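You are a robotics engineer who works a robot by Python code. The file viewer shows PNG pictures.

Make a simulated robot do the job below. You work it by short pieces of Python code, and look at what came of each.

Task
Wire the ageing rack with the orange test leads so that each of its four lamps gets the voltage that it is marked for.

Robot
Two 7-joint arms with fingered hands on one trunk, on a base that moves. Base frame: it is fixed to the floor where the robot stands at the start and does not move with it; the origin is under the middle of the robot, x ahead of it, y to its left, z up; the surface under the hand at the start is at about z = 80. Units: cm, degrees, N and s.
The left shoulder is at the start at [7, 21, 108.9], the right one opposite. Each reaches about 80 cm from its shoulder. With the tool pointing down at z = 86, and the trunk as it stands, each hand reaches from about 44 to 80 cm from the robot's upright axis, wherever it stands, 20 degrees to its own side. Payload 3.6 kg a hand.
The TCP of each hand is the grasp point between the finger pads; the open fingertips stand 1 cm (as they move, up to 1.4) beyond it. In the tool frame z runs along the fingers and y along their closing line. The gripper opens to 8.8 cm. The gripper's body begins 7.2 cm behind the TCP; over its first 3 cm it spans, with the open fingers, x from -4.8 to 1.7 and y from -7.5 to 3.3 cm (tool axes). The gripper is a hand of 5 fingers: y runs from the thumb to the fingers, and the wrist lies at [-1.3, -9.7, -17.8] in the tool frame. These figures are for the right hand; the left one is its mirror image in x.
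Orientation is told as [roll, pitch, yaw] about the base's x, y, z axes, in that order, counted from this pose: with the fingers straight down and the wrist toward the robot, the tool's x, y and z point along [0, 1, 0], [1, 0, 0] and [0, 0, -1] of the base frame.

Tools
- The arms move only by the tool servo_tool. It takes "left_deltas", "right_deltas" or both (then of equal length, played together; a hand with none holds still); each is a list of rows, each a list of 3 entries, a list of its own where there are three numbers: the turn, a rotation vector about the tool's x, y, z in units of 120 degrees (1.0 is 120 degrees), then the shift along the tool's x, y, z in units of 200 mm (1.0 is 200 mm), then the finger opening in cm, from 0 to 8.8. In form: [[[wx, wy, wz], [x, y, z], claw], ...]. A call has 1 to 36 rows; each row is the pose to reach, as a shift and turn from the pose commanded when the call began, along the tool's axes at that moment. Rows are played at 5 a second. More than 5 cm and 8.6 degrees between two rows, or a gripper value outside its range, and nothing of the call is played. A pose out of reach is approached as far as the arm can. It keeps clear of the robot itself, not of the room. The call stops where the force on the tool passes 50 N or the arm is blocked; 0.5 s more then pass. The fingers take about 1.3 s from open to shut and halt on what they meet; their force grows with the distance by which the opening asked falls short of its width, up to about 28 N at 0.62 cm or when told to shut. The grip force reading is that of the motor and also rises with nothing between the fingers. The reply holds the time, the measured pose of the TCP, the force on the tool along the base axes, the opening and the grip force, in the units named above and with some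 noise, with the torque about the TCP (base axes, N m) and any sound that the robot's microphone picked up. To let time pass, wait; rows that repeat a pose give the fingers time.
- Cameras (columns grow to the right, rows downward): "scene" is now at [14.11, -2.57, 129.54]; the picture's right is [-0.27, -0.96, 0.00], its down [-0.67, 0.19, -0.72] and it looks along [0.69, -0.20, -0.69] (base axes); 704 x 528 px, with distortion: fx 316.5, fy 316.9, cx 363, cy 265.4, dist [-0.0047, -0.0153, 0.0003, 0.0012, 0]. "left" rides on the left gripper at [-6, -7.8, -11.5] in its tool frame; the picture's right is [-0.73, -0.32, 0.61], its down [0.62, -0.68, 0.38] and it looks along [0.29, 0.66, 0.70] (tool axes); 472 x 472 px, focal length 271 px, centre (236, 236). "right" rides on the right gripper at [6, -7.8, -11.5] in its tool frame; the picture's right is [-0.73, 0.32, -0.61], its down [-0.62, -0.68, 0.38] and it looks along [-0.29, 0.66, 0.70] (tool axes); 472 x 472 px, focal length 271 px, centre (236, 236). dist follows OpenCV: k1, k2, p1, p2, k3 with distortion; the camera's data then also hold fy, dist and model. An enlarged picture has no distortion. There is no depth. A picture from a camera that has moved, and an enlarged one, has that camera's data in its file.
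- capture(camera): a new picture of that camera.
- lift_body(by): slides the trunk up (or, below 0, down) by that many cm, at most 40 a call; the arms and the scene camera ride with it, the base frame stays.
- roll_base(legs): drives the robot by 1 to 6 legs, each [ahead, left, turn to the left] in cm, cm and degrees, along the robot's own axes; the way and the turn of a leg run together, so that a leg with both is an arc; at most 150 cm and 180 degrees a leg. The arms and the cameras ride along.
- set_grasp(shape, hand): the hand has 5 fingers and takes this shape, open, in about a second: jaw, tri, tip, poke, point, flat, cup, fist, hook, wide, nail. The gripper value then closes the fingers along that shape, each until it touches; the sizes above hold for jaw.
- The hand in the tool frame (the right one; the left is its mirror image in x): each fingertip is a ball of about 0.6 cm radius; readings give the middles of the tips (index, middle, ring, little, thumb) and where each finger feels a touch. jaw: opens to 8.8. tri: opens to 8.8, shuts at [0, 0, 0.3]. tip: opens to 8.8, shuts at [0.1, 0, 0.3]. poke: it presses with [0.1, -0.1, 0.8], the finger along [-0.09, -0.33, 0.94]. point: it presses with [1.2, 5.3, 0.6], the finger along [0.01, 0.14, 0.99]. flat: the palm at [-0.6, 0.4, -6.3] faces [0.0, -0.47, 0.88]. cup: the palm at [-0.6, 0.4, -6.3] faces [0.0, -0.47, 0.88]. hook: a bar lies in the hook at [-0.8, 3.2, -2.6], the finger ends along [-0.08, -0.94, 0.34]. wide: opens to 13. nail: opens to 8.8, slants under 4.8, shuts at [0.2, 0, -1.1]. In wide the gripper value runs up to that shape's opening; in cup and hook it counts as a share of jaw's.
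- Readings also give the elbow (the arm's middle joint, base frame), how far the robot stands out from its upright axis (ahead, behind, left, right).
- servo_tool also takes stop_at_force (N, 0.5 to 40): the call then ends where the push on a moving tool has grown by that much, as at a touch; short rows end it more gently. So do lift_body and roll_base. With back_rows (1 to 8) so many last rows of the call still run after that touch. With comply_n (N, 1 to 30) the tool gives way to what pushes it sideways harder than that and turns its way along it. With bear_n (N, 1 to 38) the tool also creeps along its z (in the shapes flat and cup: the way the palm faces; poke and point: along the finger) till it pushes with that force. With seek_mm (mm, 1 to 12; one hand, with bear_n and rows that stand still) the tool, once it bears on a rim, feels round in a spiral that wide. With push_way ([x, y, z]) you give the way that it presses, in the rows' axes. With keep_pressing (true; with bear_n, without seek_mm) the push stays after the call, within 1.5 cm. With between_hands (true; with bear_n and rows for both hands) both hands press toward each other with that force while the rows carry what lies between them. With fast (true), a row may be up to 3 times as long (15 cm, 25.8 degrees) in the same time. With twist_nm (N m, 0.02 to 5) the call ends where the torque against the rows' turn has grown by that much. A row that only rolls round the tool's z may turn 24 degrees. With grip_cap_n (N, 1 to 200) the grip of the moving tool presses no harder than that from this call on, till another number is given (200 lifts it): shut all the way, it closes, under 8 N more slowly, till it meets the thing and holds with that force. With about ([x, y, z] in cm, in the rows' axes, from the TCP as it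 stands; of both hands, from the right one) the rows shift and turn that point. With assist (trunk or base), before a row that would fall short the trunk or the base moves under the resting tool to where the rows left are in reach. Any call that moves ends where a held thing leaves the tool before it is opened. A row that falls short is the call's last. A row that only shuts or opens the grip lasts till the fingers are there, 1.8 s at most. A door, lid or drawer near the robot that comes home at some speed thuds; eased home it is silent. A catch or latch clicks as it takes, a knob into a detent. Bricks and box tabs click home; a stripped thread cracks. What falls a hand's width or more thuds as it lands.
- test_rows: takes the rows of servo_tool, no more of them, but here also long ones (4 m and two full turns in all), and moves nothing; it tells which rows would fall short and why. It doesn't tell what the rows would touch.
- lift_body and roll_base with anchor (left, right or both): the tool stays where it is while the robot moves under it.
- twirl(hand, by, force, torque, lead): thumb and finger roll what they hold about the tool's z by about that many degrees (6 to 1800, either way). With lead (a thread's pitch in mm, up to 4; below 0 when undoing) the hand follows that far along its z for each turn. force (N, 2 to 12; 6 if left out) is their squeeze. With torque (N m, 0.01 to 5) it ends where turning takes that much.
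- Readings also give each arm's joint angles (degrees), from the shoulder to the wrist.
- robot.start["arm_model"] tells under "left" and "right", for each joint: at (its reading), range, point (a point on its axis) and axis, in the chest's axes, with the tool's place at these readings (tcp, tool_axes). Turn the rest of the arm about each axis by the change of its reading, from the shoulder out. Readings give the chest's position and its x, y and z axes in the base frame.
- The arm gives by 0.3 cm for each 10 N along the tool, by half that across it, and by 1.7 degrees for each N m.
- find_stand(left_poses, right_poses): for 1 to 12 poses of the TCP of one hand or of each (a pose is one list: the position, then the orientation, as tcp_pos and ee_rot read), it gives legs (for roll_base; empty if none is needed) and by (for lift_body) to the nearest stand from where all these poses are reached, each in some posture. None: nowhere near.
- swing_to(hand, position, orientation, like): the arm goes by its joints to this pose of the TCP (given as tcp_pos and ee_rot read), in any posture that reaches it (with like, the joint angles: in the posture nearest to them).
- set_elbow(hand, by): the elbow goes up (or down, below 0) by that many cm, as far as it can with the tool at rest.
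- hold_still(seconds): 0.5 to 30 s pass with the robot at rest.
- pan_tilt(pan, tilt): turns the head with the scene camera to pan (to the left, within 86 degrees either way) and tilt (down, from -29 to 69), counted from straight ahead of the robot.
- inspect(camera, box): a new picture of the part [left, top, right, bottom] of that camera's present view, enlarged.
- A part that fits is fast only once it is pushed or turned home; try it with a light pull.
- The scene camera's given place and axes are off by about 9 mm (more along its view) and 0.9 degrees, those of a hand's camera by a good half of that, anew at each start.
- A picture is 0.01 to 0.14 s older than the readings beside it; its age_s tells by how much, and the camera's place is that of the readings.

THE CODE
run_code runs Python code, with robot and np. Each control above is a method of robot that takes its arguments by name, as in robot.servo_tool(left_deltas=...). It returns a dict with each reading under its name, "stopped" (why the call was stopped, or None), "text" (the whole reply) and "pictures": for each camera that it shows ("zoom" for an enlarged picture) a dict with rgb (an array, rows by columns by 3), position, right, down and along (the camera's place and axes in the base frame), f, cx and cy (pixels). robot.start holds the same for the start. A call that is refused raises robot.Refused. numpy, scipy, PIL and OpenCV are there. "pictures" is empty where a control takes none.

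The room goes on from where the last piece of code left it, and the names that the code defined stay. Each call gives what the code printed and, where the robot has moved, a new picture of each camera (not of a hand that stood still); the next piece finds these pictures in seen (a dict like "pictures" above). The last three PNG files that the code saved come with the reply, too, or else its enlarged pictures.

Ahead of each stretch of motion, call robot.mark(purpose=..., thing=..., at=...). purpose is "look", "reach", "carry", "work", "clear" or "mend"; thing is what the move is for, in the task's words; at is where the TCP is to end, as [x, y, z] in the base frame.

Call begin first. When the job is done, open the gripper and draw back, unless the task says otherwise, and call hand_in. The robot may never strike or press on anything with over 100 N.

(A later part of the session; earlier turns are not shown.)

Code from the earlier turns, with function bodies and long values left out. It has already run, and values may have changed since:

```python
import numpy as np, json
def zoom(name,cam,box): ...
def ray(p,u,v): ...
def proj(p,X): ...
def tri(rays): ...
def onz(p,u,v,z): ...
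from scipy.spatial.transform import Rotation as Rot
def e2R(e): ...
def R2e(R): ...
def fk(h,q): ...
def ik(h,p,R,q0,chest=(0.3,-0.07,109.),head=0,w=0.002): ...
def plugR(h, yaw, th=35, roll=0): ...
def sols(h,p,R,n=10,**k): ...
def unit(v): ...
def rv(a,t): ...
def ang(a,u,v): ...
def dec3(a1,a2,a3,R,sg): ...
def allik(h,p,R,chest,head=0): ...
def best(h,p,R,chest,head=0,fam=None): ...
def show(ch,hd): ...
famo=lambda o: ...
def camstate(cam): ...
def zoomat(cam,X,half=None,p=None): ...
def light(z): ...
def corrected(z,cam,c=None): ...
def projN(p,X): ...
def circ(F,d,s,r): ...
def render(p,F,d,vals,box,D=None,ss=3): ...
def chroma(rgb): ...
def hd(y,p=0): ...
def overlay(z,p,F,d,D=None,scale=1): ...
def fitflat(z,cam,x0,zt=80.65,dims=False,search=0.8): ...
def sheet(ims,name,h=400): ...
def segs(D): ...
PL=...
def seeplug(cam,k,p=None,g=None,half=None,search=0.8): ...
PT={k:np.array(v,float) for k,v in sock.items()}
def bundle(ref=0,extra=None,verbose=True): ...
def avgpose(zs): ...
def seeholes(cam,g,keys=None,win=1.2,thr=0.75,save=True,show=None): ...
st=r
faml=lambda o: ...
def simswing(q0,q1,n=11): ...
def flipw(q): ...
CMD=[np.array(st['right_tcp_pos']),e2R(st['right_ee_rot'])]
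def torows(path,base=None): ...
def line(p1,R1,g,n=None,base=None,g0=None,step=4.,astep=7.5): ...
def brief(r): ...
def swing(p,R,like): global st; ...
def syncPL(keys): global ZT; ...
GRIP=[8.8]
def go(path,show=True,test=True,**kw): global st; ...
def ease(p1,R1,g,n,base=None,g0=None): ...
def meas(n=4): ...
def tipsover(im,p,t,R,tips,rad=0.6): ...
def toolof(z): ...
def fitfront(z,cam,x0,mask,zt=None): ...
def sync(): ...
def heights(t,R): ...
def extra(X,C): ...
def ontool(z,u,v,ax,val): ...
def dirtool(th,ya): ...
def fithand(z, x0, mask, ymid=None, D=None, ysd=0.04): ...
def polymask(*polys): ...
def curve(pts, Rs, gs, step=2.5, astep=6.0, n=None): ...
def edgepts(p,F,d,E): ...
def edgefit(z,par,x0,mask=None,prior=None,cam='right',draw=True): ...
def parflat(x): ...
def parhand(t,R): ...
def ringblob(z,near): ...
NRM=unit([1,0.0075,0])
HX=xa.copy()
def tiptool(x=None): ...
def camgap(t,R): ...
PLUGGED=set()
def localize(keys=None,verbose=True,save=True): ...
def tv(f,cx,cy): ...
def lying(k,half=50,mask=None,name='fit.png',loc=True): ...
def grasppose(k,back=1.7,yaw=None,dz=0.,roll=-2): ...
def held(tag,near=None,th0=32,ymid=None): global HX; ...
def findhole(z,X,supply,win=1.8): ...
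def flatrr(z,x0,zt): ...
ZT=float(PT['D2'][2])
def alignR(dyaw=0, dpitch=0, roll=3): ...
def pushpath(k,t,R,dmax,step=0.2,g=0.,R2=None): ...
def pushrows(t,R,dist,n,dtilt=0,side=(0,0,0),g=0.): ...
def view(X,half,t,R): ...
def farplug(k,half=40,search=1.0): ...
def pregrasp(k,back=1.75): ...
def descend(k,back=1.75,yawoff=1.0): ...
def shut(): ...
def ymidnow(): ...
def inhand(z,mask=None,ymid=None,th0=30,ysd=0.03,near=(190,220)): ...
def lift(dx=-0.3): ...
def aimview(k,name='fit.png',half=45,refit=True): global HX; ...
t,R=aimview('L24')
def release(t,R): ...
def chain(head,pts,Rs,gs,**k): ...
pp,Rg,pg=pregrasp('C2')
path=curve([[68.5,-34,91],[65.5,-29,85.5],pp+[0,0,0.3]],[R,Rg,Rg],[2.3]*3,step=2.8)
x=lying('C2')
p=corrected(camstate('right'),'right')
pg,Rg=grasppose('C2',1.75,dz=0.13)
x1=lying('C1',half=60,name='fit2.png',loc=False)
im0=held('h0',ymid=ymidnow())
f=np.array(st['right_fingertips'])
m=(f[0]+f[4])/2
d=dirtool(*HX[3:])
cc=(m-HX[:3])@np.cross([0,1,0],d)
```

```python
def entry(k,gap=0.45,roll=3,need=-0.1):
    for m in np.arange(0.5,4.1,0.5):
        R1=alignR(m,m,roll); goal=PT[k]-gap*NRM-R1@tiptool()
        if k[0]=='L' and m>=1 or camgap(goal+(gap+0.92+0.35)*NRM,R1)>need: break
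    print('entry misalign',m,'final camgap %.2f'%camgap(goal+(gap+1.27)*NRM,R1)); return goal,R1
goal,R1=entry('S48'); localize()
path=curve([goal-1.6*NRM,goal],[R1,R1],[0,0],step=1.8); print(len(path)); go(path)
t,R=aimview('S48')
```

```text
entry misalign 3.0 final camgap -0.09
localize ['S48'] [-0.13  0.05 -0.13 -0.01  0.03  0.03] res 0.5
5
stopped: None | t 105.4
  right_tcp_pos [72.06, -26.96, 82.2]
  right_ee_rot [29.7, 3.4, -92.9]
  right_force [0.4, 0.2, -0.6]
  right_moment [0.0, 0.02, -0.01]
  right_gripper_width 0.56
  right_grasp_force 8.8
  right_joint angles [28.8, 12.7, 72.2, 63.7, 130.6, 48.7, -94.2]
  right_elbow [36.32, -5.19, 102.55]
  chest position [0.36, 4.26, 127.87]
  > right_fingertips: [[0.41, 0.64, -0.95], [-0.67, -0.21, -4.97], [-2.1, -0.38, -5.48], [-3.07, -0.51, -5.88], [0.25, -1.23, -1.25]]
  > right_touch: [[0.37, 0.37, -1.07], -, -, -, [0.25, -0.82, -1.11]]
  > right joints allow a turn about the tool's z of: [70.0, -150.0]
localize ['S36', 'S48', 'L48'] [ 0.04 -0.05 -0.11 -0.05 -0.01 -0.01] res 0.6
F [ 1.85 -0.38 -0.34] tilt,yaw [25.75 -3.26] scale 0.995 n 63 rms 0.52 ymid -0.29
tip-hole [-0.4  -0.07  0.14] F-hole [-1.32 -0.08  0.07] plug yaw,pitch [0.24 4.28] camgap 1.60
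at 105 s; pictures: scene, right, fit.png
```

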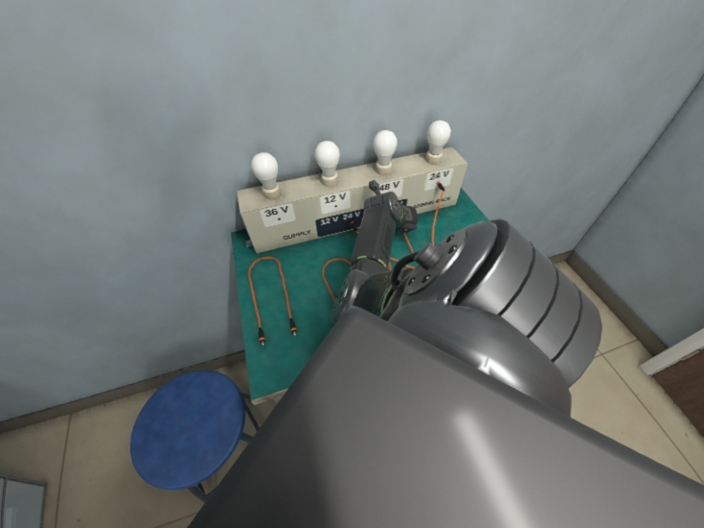

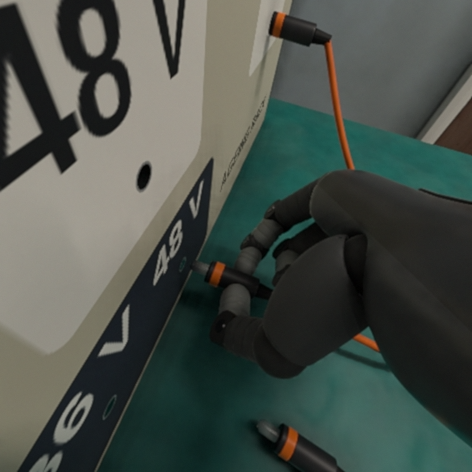

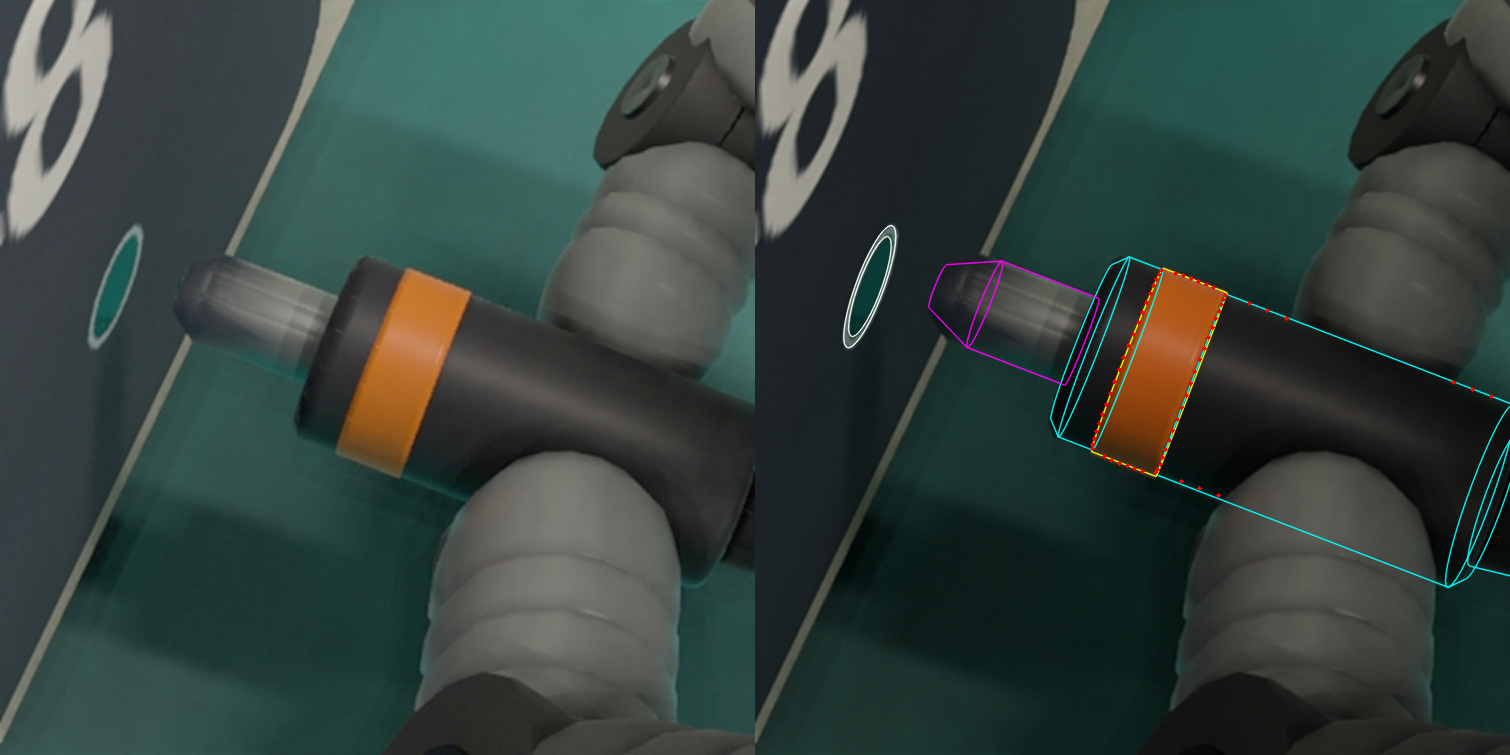

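```python
def insert(k,t,R,dyaw=0.,dpitch=0.):
    robot.mark(purpose='work',thing='plug into the %s V %s socket'%(k[1:],'supply' if k[0]=='S' else 'lamp'),at=(t+1.4*NRM).tolist())
    R2=Rot.from_euler('zy',[dyaw,-dpitch],degrees=True).as_matrix()@R
    go(pushpath(k,t,R,0.33,R2=R2),test=False,stop_at_force=3.5,show=False); print('mouth:',st['stopped'],st['right_force'],st['right_grasp_force'])
    old=HX.copy(); t,R=aimview(k,name='mouth.png')
    dep=(t+R@tiptool()-PT[k])@NRM; slip=np.linalg.norm(tiptool()-tiptool(old))
    if dep<0.08 or slip>0.35: print('NOT IN THE MOUTH',dep,slip); return t,R
    d=R@dirtool(*HX[3:]); side=(d-(d@NRM)*NRM)*2.2*0.8
    rest=0.92-dep; gap=camgap(t,R)-rest-0.3; dt=0 if k[0]=='L' else float(np.clip((0.55-gap)/0.2,0,5))
    print('push: rest %.2f, extra tilt %.1f'%(rest,dt),side)
    go(pushrows(t,R,rest+0.55,7,dt,side=side),test=False,stop_at_force=14)
    return aimview(k)
t,R=insert('S48',t,R,dyaw=2.3,dpitch=-0.5)
```

```text
mouth: stopped in row 4 (right hand): the force on the tool changed by as much as was asked; the commanded pose now lies on the row's line, as far along as the tool got [0.5, 2.1, -0.2] 17.0
localize ['S36', 'L48'] [ 0.04  0.01 -0.11 -0.02 -0.04 -0.04] res 0.5
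F [ 1.77 -0.39 -0.41] tilt,yaw [24.84 -2.68] scale 0.993 n 55 rms 0.73 ymid -0.33
tip-hole [0.13 0.02 0.01] F-hole [-0.79 -0.01 -0.07] plug yaw,pitch [1.71 5.11] camgap 1.18
push: rest 0.79, extra tilt 2.3 [-0.    0.04  0.16]
stopped: None | t 112.5
  right_tcp_pos [73.56, -27.02, 82.16]
  right_ee_rot [31.6, 3.4, -90.5]
  right_force [-9.5, -0.2, -0.4]
  right_moment [0.0, -0.06, 0.04]
  right_gripper_width 0.56
  right_grasp_force 20.0
  right_joint angles [29.3, 15.3, 71.4, 58.8, 131.2, 45.1, -93.3]
  right_elbow [37.41, -5.79, 103.16]
  chest position [0.26, 4.24, 128.0]
  > right_fingertips: [[0.27, 0.68, -1.16], [-0.67, -0.21, -4.97], [-2.1, -0.38, -5.48], [-3.07, -0.51, -5.88], [0.1, -1.09, -1.23]]
  > right_touch: [[0.33, 0.27, -0.85], -, -, -, [0.25, -0.74, -0.99]]
  > right joints allow a turn about the tool's z of: [50.0, -130.0]
  > heard: snap
localize ['S36', 'L48'] [ 0.05  0.02 -0.11 -0.05  0.   -0.02] res 0.5
F [ 1.49 -0.35 -0.35] tilt,yaw [30.2  -3.01] scale 1.001 n 51 rms 0.41 ymid -0.27
tip-hole [ 0.93 -0.01 -0.07] F-hole [ 0.01 -0.05 -0.1 ] plug yaw,pitch [2.42 1.7 ] camgap 0.60
at 115 s; pictures: scene, right, mouth.png, fit.png
```

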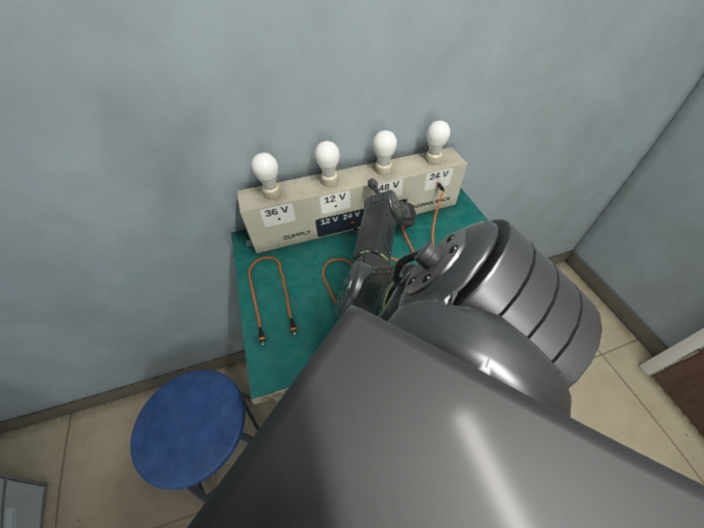

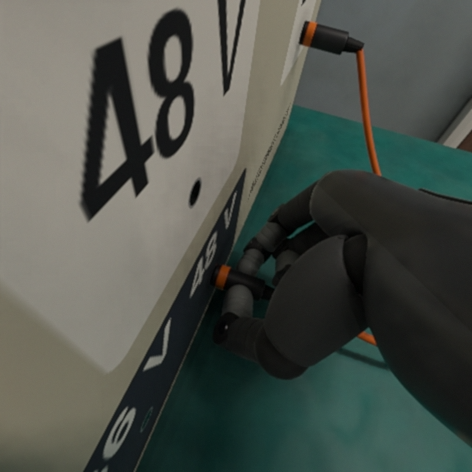

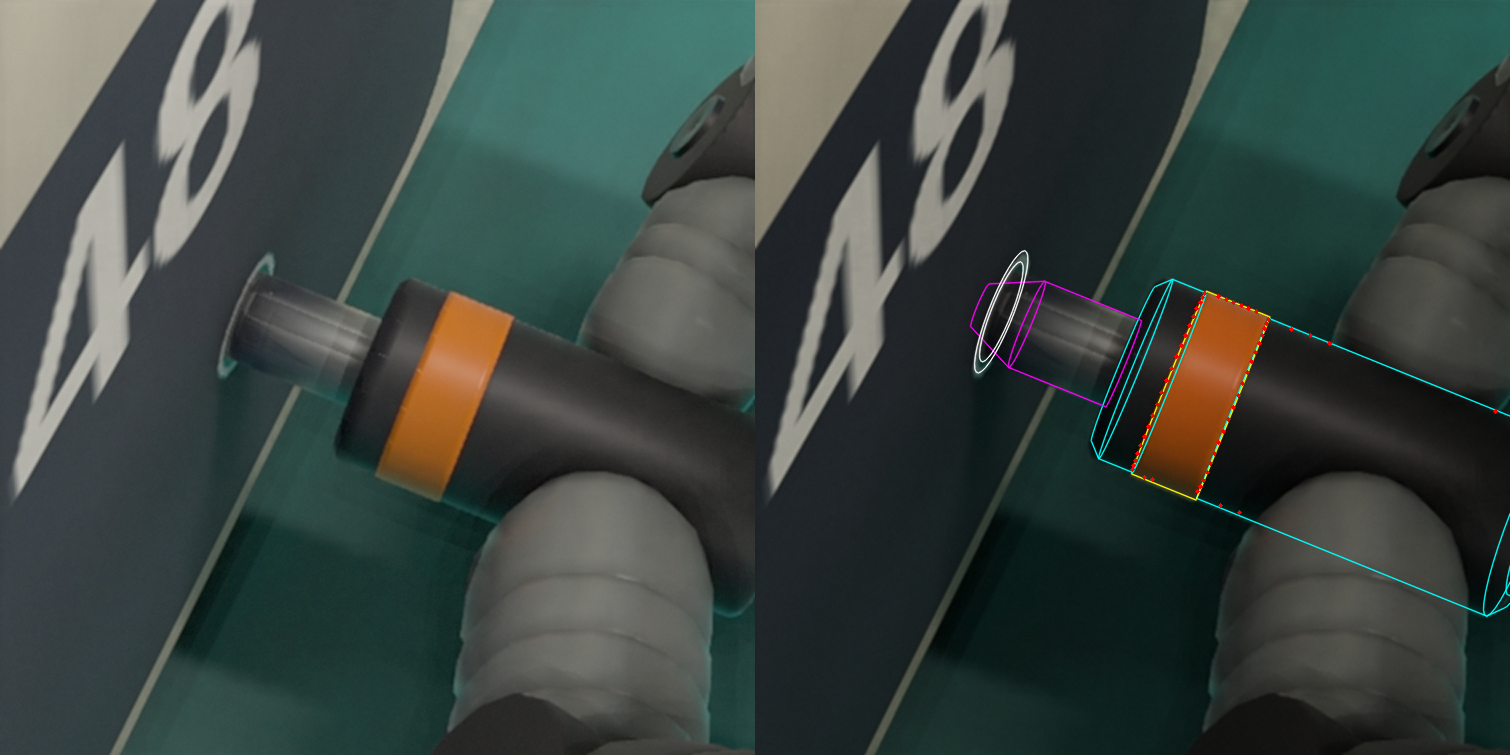

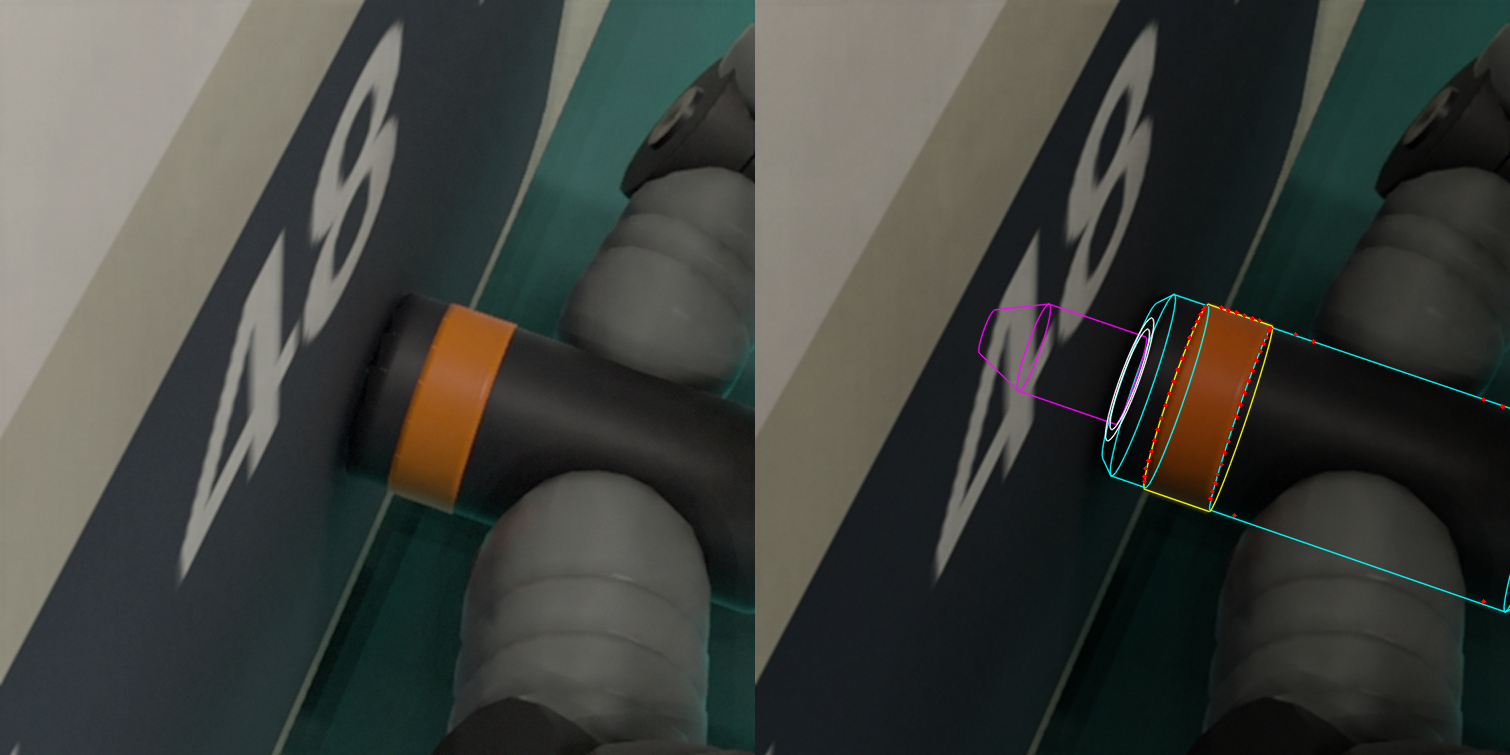

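```python
PLUGGED.add('S48')
def letgo(k,t,R):
    robot.mark(purpose='clear',thing='plug in the %s V %s socket'%(k[1:],'supply' if k[0]=='S' else 'lamp'),at=(t+[-1.5,0.2,1.9]).tolist())
    go(release(t,R)+[(t+[-1.5,0.1,1.9],R,2.4)],test=False,show=False); print('let go:',st['stopped'],st['right_force']); return sync()
letgo('S48',t,R)
pp,Rg,pg=pregrasp('C1'); print(pp)
robot.mark(purpose='reach',thing='second plug of the 48 V lead',at=pg.tolist())
path=curve([[69,-23,84.3],pp+[0,0,0.2]],[R,Rg],[2.3]*2,step=2.2); print(len(path)); go(path)
x=lying('C1')
```

```text
let go: None [-0.2, -0.5, -0.2]
[ 65.42 -21.34  81.5 ]
7
stopped: None | t 119.3
  right_tcp_pos [65.54, -21.18, 81.75]
  right_ee_rot [32.1, 0.3, -98.8]
  right_force [-0.5, -0.4, -0.6]
  right_moment [0.02, 0.04, 0.0]
  right_gripper_width 2.32
  right_grasp_force 0.1
  right_joint angles [20.4, -2.4, 63.2, 81.6, 124.6, 56.5, -79.4]
  right_elbow [28.88, -0.61, 99.34]
  chest position [0.35, 4.28, 127.88]
  > right_fingertips: [[0.17, 1.68, -0.96], [-0.73, -0.35, -4.02], [-2.06, -0.57, -4.54], [-3.05, -0.71, -5.19], [0.21, -1.79, -1.11]]
  > right joints allow a turn about the tool's z of: [190.0, -360.0]
localize ['S36', 'L48'] [-0.06 -0.04 -0.03  0.02 -0.01 -0.03] res 0.2
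Traceback (most recent call last):
  File "code77", line 10, in <module>
    x=lying('C1')
  File "code53", line 10, in lying
    zc=corrected(z,'right'); c=ringblob(z,proj(zc,F-0.5*hd(PL[k][2]))); X=onz(zc,c[0],c[1],ZT); X=X+0.5*hd(PL[k][2])
                               ~~~~~~~~^^^^^^^^^^^^^^^^^^^^^^^^^^^^^^^
  File "code47", line 5, in ringblob
    lab,n=ndi.label(o); c=np.array(ndi.center_of_mass(o,lab,range(1,n+1)))[:,::-1]; ar=ndi.sum(o,lab,range(1,n+1))
                          ~~~~~~~~~~~~~~~~~~~~~~~~~~~~~~~~~~~~~~~~~~~~~~~~^^^^^^^^
IndexError: too many indices for array: array is 1-dimensional, but 2 were indexed
at 119 s; pictures: scene, right, 479_zoom.png, 480_zoom.png, 482_zoom.png
```

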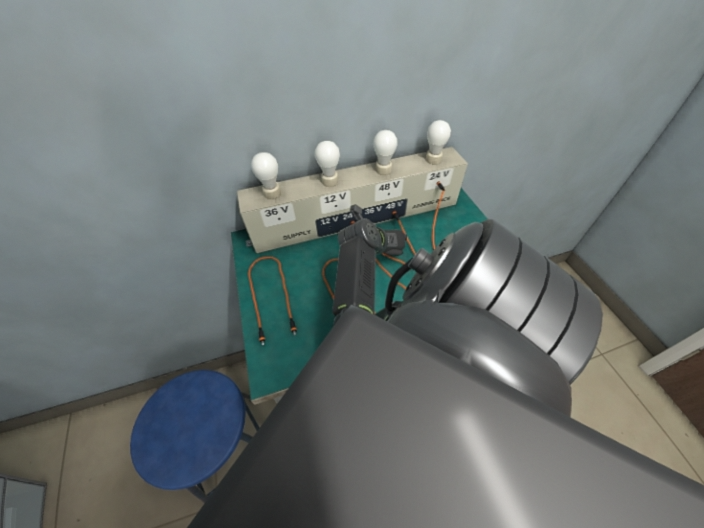

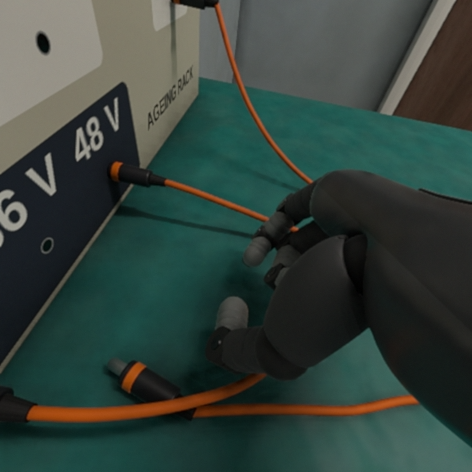

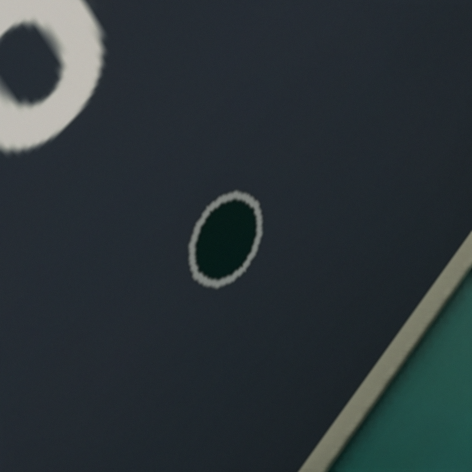

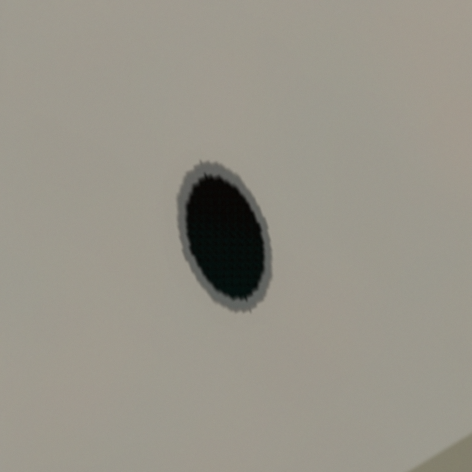

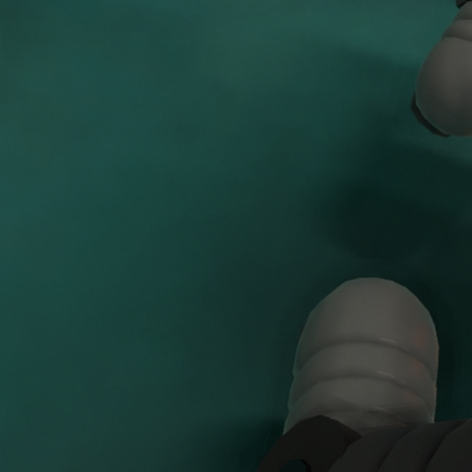

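```python
p=corrected(camstate('right'),'right')
a=onz(p,110,364,ZT); b=onz(p,178,394,ZT); d=a-b; yw=np.degrees(np.arctan2(d[1],d[0])); F=a-0.92*hd(yw); PL['C1']=[F[0],F[1],yw]; print(PL['C1'])
x=lying('C1',half=60); PL['C1']=list(x)
print('C cord',[onz(p,*uv,80.3)[:2] for uv in[(200,412),(270,409),(350,410),(415,400)]])
for uv in[(30,412),(100,415),(170,407),(220,394),(265,376)]: print(uv,[onz(p,*uv,zz)[:2] for zz in(81,82,83)])
zoom('sc','scene',[330,205,430,280]); zoom('hc','right',[0,300,300,472])
```

```text
[np.float64(69.41069461753088), np.float64(-16.46934499622216), np.float64(-8.75406922704304)]
localize ['S36', 'L48'] [-0.06 -0.04 -0.03  0.02 -0.01 -0.03] res 0.2
C1 [ 69.42 -16.5  -15.72] was [ 69.41 -16.47  -8.75] sd [0.   0.   0.16] n 73 rms 0.78
C cord [array([ 65.82, -15.69]), array([ 62.74, -16.43]), array([ 58.98, -17.16]), array([ 55.63, -18.28])]
(30, 412) [array([ 72.31, -14.25]), array([ 71.82, -14.21]), array([ 71.32, -14.16])]
(100, 415) [array([ 69.68, -14.69]), array([ 69.38, -14.61]), array([ 69.08, -14.53])]
(170, 407) [array([ 67.07, -15.51]), array([ 66.96, -15.37]), array([ 66.85, -15.23])]
(220, 394) [array([ 65.13, -16.4 ]), array([ 65.17, -16.2 ]), array([ 65.2 , -15.99])]
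(265, 376) [array([ 63.25, -17.55]), array([ 63.42, -17.26]), array([ 63.59, -16.97])]
sc (525, 704, 3) 2215.7 233.1 422.7
hc (472, 472, 3) 427.1 371.3 100.7
at 119 s; pictures: fit.png, sc.png, hc.png
```

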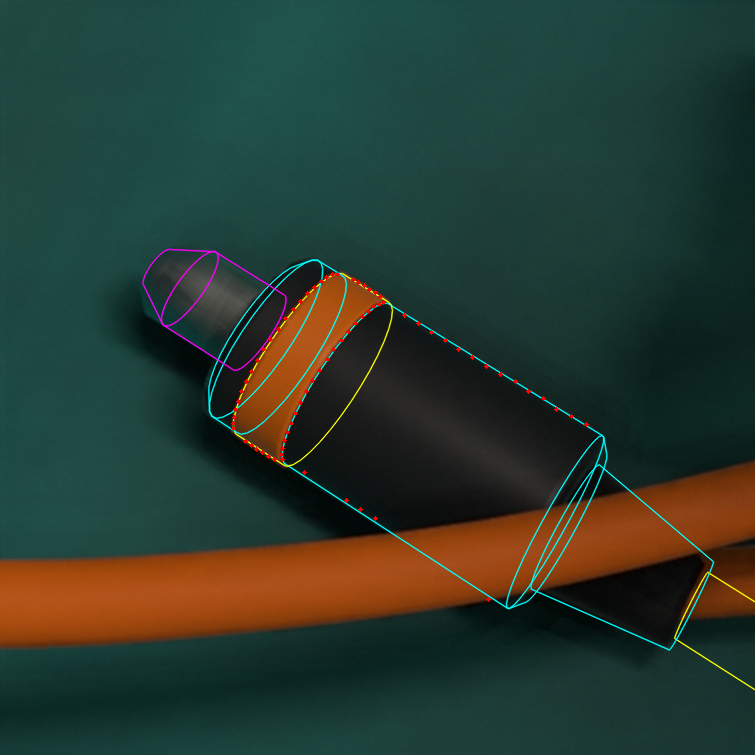

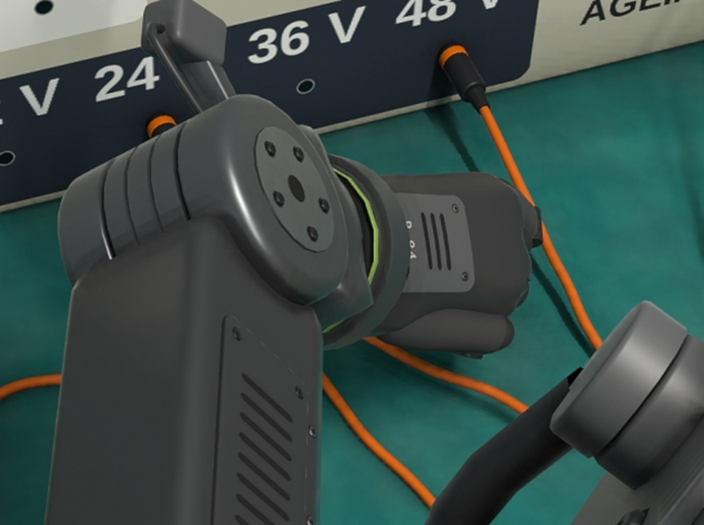

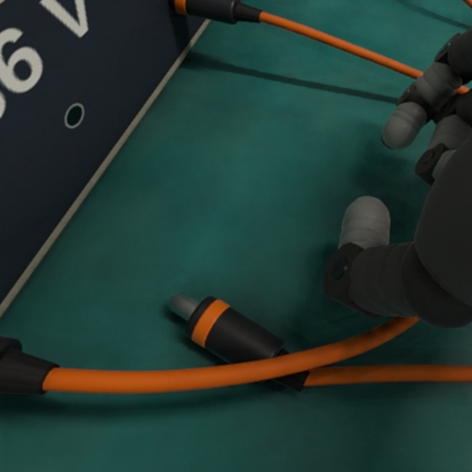

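```python
TILT=20
pg,Rg=grasppose('C1',1.65,yaw=-13,dz=0.13,roll=0.7); print(pg,camgap(pg,Rg))
left=hd(77); over=pg+[0,0,1.45]
robot.mark(purpose='reach',thing='second plug of the 48 V lead',at=pg.tolist())
localize(save=False)
path=curve([over-3.6*left,over+0.15*left],[Rg,Rg],[2.1,2.1],step=1.2); print(len(path)); go(path,stop_at_force=4)
t,R=localize(); z=zoom('hc','right',[130,200,400,470])
```

```text
[ 67.96 -16.19  79.67] 1.6150514332861323
localize ['S36', 'L48'] [-0.06 -0.04 -0.03  0.02 -0.01 -0.03] res 0.2
8
stopped: None | t 122.2
  right_tcp_pos [67.92, -15.94, 81.15]
  right_ee_rot [20.0, 0.6, -103.0]
  right_force [0.5, -0.4, 0.8]
  right_moment [-0.01, -0.03, 0.0]
  right_gripper_width 2.31
  right_grasp_force 0.1
  right_joint angles [31.4, 2.3, 60.6, 66.5, 115.4, 69.6, -76.0]
  right_elbow [34.44, 0.8, 102.82]
  chest position [0.37, 4.29, 127.88]
  > right_fingertips: [[0.17, 1.68, -0.96], [-0.73, -0.35, -4.02], [-2.06, -0.57, -4.54], [-3.05, -0.71, -5.19], [0.23, -1.71, -1.12]]
  > right joints allow a turn about the tool's z of: [230.0, -80.0]
localize ['S36'] [-0.04  0.09 -0.13  0.01  0.03  0.02] res 0.5
hc (472, 472, 3) 474.5 185.3 62.9
at 123 s; pictures: scene, right, hc.png
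```

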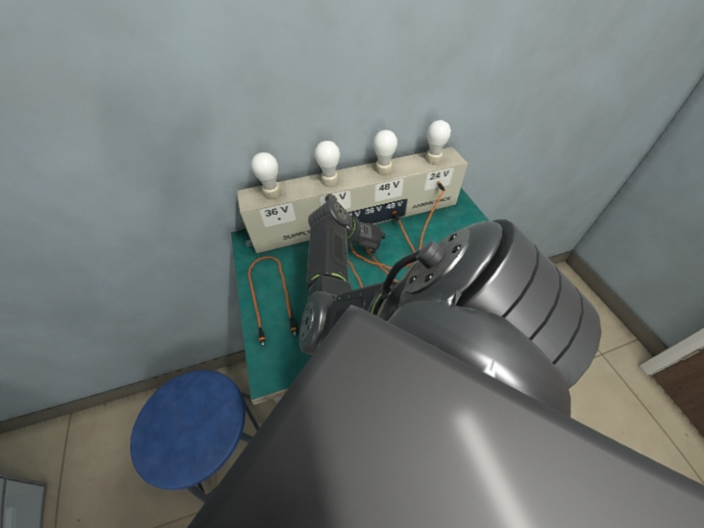

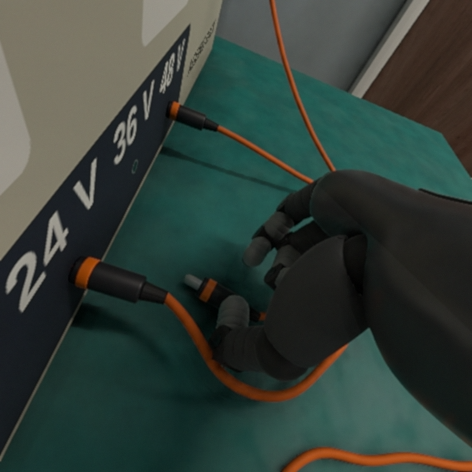

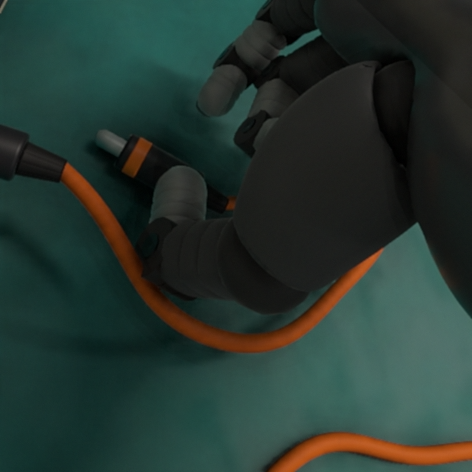

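```python
x=lying('C1',half=45,name='fit2.png'); PL['C1']=list(x)
descend('C1',back=1.65,yawoff=2.5); shut()
im0=held('h0',th0=20,ymid=ymidnow()); sheet([im0],'fit.png',755)
```

```text
localize ['S36'] [-0.04  0.09 -0.12  0.01  0.03  0.02] res 0.5
C1 [ 69.56 -15.97 -15.59] was [ 69.42 -16.5  -15.72] sd [0.   0.   0.15] n 59 rms 0.43
down: touch [ 0.17  0.08 -0.06] [0.3, -0.9, 1.9] [[-0.26, 1.25, -0.52], None, None, None, None]
stopped: None | t 127.8
  right_tcp_pos [68.32, -15.49, 79.51]
  right_ee_rot [20.0, 0.7, -103.0]
  right_force [-1.1, -0.9, 4.1]
  right_moment [-0.01, 0.0, 0.01]
  right_gripper_width 0.73
  right_grasp_force 4.9
  right_joint angles [31.8, 3.6, 60.3, 61.0, 114.4, 67.8, -71.9]
  right_elbow [35.15, 0.19, 102.63]
  chest position [0.33, 4.29, 127.9]
  > right_mean force: [-0.42, -0.88, 3.27]
  > right_fingertips: [[0.31, 0.56, -1.14], [-0.75, -0.28, -4.36], [-2.08, -0.6, -4.86], [-2.99, -0.64, -5.4], [0.12, -1.32, -1.2]]
  > right_touch: [[0.18, 0.33, -1.01], -, -, -, [0.1, -0.89, -1.03]]
  > right joints allow a turn about the tool's z of: [220.0, -90.0]
tips [ 67.98 -16.07  80.67] [ 68.2  -14.2   80.68]
touch [ 67.95 -15.83  80.5 ]
touch [ 68.14 -14.62  80.51]
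F [ 1.76 -0.43 -0.54] tilt,yaw [19.82 -2.07] scale 1.004 n 51 rms 0.53 ymid -0.36
   pinch at s=-1.67, tips above axis by 0.07, side -0.01
at 128 s; pictures: scene, right, fit2.png, fit.png
```

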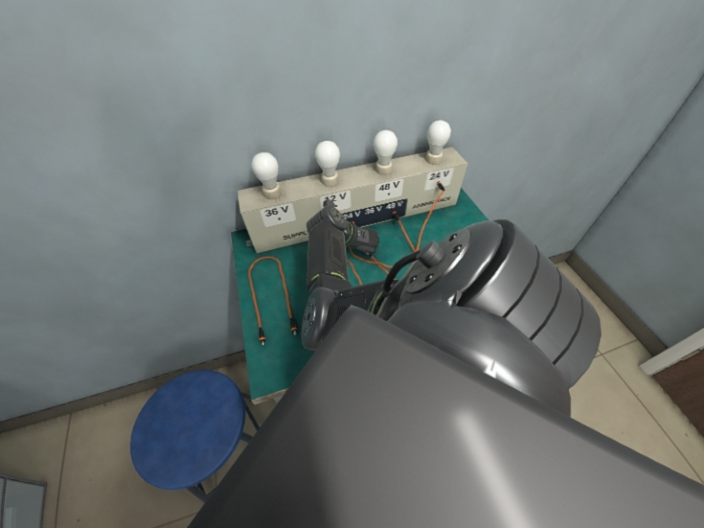

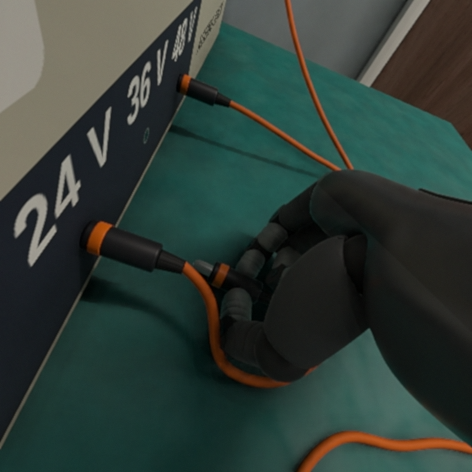

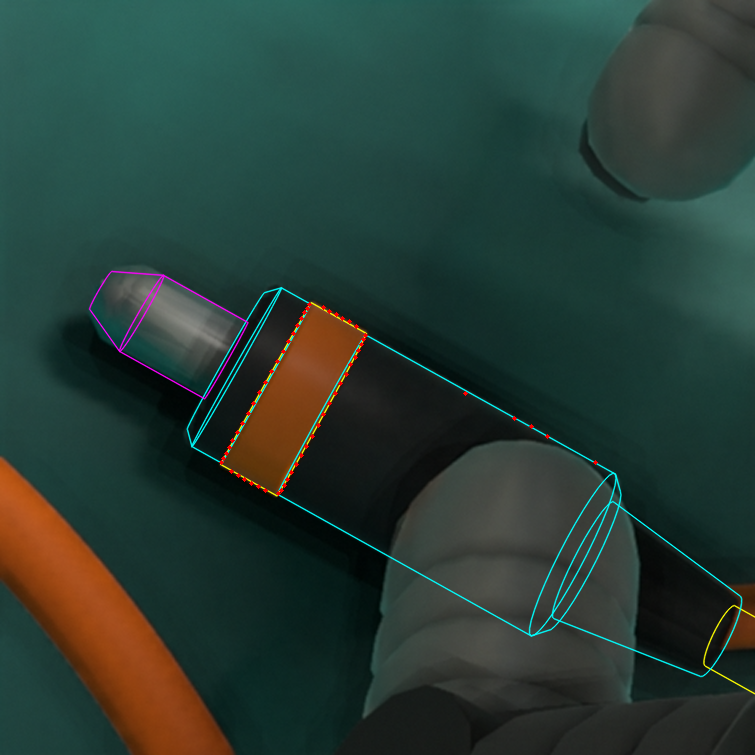

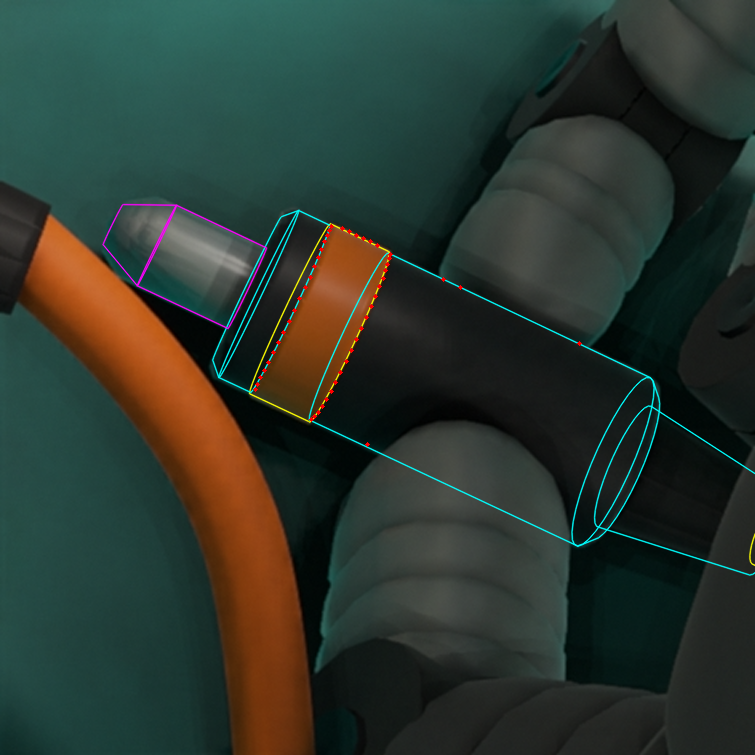

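```python
robot.mark(purpose='carry',thing='second plug of the 48 V lead, to the 48 V lamp socket',at=[72,-25,89.5])
t,R=sync()
path=[(t+[0,0,0.3],R,0.),(t+[0,-0.2,0.8],R,0.)]
path=chain(path,[t+[0.2,-2.5,1.4],t+[0.3,-5.5,2.2],t+[0.4,-6.2,4.5]],[R,plugR('right',-8,21,1),plugR('right',-4,22,2)],[0,0,0],step=1.4)
print(len(path)); go(path,grip_cap_n=20)
im1=held('h1',th0=20,ymid=ymidnow()); sheet([im0,im1],'fit.png',755)
```

```text
10
stopped: None | t 130.3
  right_tcp_pos [68.62, -21.77, 83.94]
  right_ee_rot [21.9, 2.0, -94.4]
  right_force [-0.5, -0.1, 0.5]
  right_moment [0.01, 0.01, 0.0]
  right_gripper_width 0.39
  right_grasp_force 9.6
  right_joint angles [27.6, 5.2, 64.4, 75.8, 127.6, 64.4, -94.7]
  right_elbow [33.92, -1.61, 101.51]
  chest position [0.42, 4.3, 127.87]
  > right_fingertips: [[0.37, 0.65, -1.02], [-0.77, -0.24, -4.92], [-2.13, -0.38, -5.46], [-3.16, -0.47, -5.85], [0.12, -1.28, -1.15]]
  > right_touch: [[0.34, 0.31, -1.03], -, -, -, [0.23, -0.9, -1.09]]
  > right joints allow a turn about the tool's z of: [250.0, -50.0]
F [ 1.73 -0.5  -0.42] tilt,yaw [17.96 -5.26] scale 1.001 n 63 rms 0.52 ymid -0.35
   pinch at s=-1.63, tips above axis by 0.18, side 0.04
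at 130 s; pictures: scene, right, fit.png
```

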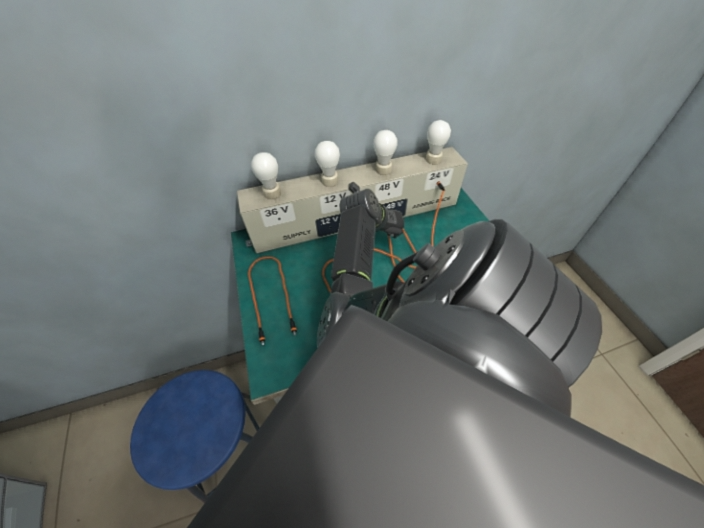

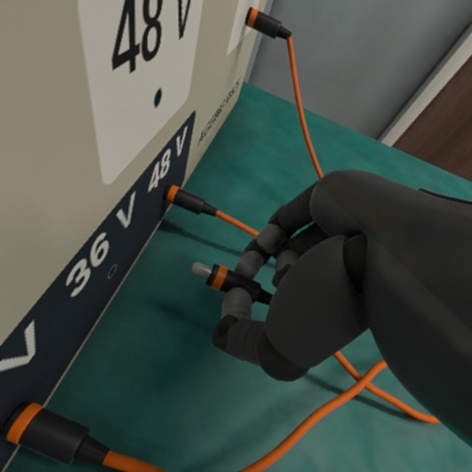

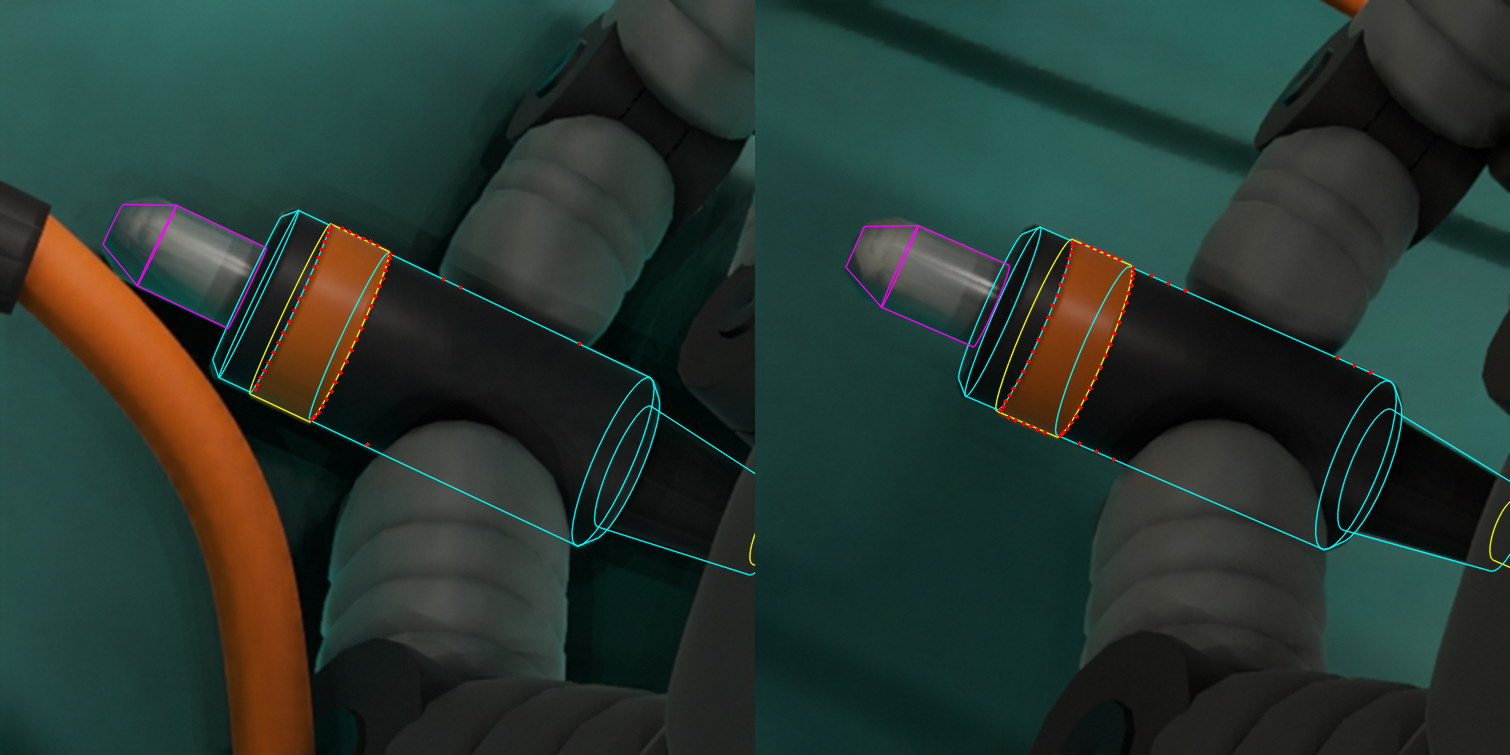

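```python
R1=alignR(2.5,2.5,3); goal=PT['L48']-2.0*NRM-R1@tiptool(); print(goal,camgap(goal,R1))
t,R=localize()
path=curve([[69.2,-23.3,87.8],goal],[R1,R1],[0,0],step=1.8); print(len(path)); go(path)
t,R=aimview('L48',half=60)
```

```text
[ 70.31 -25.14  89.54] 0.9447757615642639
localize ['S36', 'L48'] [ 0.06  0.09 -0.06  0.    0.01  0.02] res 0.3
6
stopped: None | t 132.0
  right_tcp_pos [70.3, -25.05, 89.59]
  right_ee_rot [19.9, 3.4, -91.8]
  right_force [0.8, -0.2, -0.6]
  right_moment [0.03, 0.01, 0.02]
  right_gripper_width 0.39
  right_grasp_force 8.6
  right_joint angles [30.9, 11.2, 65.1, 79.4, 132.8, 71.3, -107.7]
  right_elbow [36.79, -3.53, 103.01]
  chest position [0.45, 4.27, 127.87]
  > right_fingertips: [[0.37, 0.65, -1.02], [-0.77, -0.24, -4.92], [-2.13, -0.38, -5.46], [-3.16, -0.47, -5.85], [0.12, -1.28, -1.15]]
  > right_touch: [[0.39, 0.26, -1.01], -, -, -, [0.2, -0.98, -1.14]]
  > right joints allow a turn about the tool's z of: [80.0, -40.0]
localize ['S36', 'L48'] [-0.08  0.12 -0.03  0.03 -0.01  0.02] res 0.3
F [ 1.76 -0.53 -0.48] tilt,yaw [16.7  -5.23] scale 0.996 n 63 rms 0.65 ymid -0.39
tip-hole [-2.03  0.04  0.09] F-hole [-2.95 -0.01  0.03] plug yaw,pitch [3.31 3.6 ] camgap 1.00
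at 132 s; pictures: scene, right, fit.png
```

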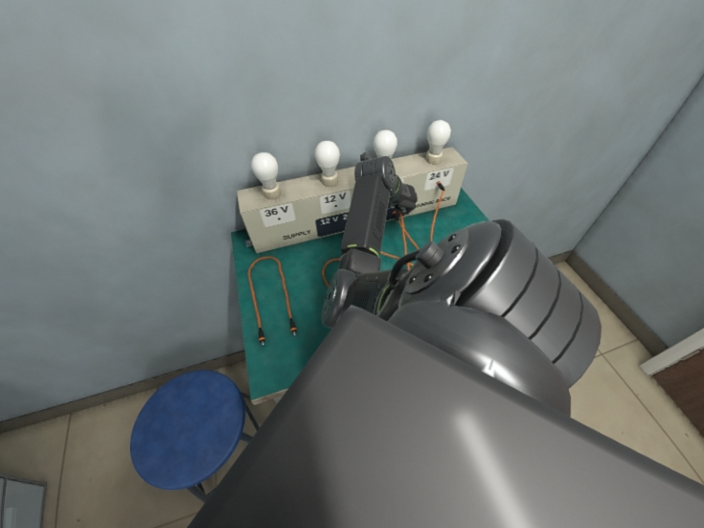

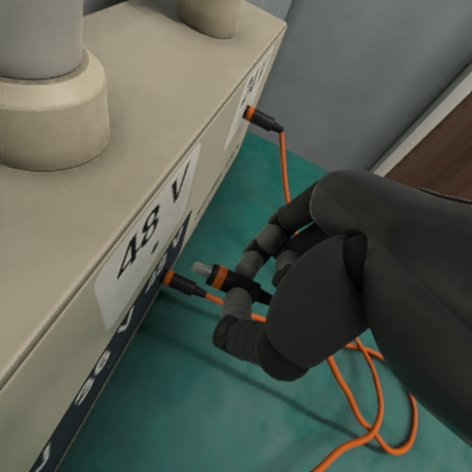

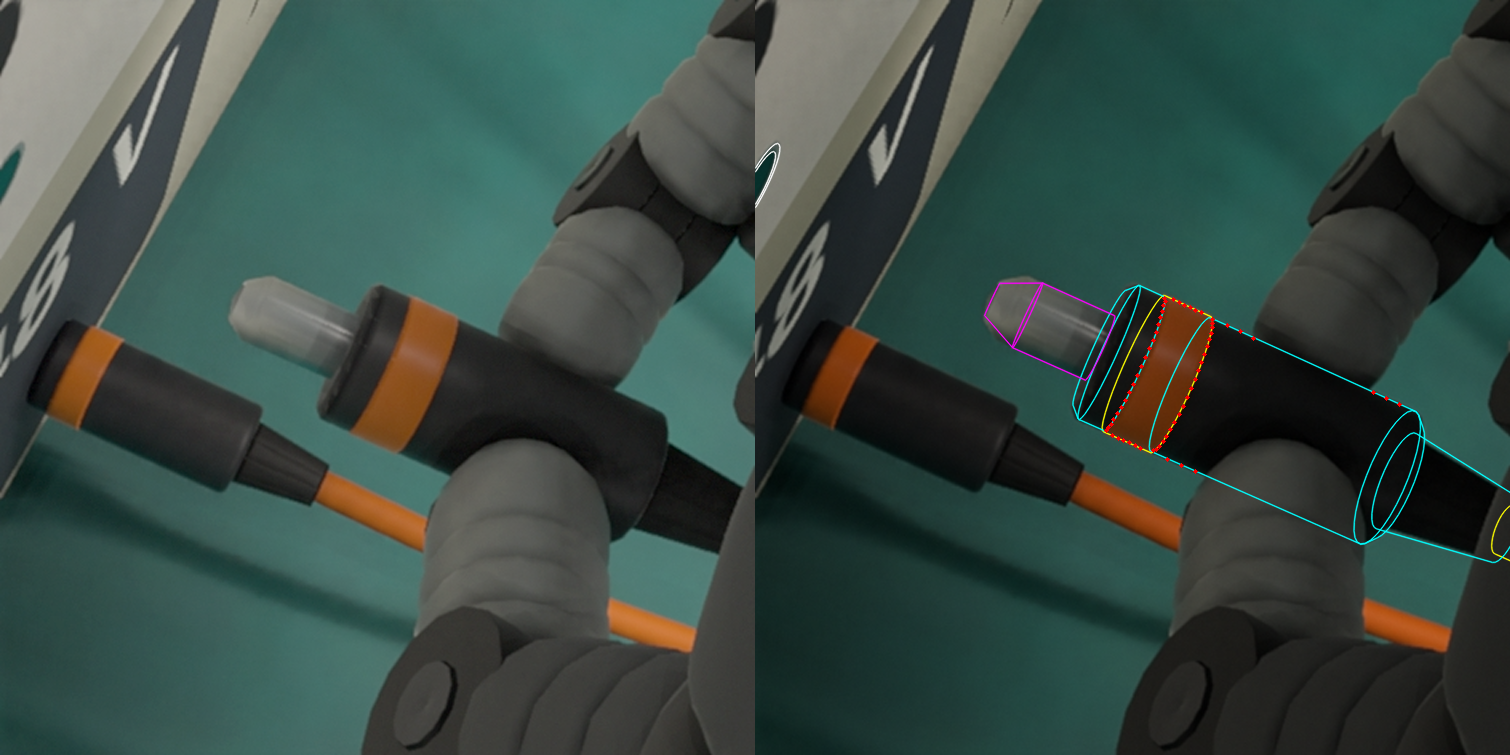

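```python
p=corrected(camstate('right'),'right')
for uv in[(0,393),(140,212),(283,30)]:
    o,d=ray(p,*uv); print('top edge',o+d*((PT['L48']-o)@NRM)/(d@NRM))
k='L48'; robot.mark(purpose='work',thing='plug into the 48 V lamp socket',at=(t+3*NRM).tolist())
ball=tiptool()-0.3*dirtool(*HX[3:])
path=[(PT[k]+(s-0.3)*NRM-R@ball,R,0.) for s in(-1.6,-1.15,-0.75,-0.45,-0.22,-0.02,0.16,0.33)]
go(path,stop_at_force=3.5)
PLUGGED.add('L48'); old=HX.copy()
t,R=aimview('L48'); print(np.linalg.norm(tiptool()-tiptool(old)))
```

```text
top edge [ 74.67 -17.92  95.39]
top edge [ 74.7  -23.1   95.48]
top edge [ 74.87 -44.57  95.45]
stopped: None | t 134.2
  right_tcp_pos [72.68, -25.01, 89.46]
  right_ee_rot [19.9, 3.4, -91.9]
  right_force [-4.0, -1.2, -0.5]
  right_moment [0.02, -0.05, -0.02]
  right_gripper_width 0.35
  right_grasp_force 18.4
  right_joint angles [35.6, 14.0, 66.7, 71.5, 128.7, 67.7, -106.0]
  right_elbow [39.12, -3.48, 104.9]
  chest position [0.38, 4.27, 127.87]
  > right_fingertips: [[0.4, 0.59, -0.97], [-0.77, -0.24, -4.92], [-2.13, -0.38, -5.46], [-3.16, -0.47, -5.85], [0.12, -1.22, -1.12]]
  > right_touch: [[0.2, 0.19, -1.01], -, -, -, [0.18, -0.88, -1.02]]
  > right joints allow a turn about the tool's z of: [60.0, -40.0]
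localize [] [0. 0. 0. 0. 0. 0.] res None
F [ 1.69 -0.54 -0.49] tilt,yaw [17.98 -5.99] scale 0.998 n 63 rms 0.49 ymid -0.38
tip-hole [ 0.23 -0.02 -0.01] F-hole [-0.69 -0.08 -0.05] plug yaw,pitch [3.95 2.53] camgap -1.30
0.07733765787207979
at 134 s; pictures: scene, right, fit.png
```

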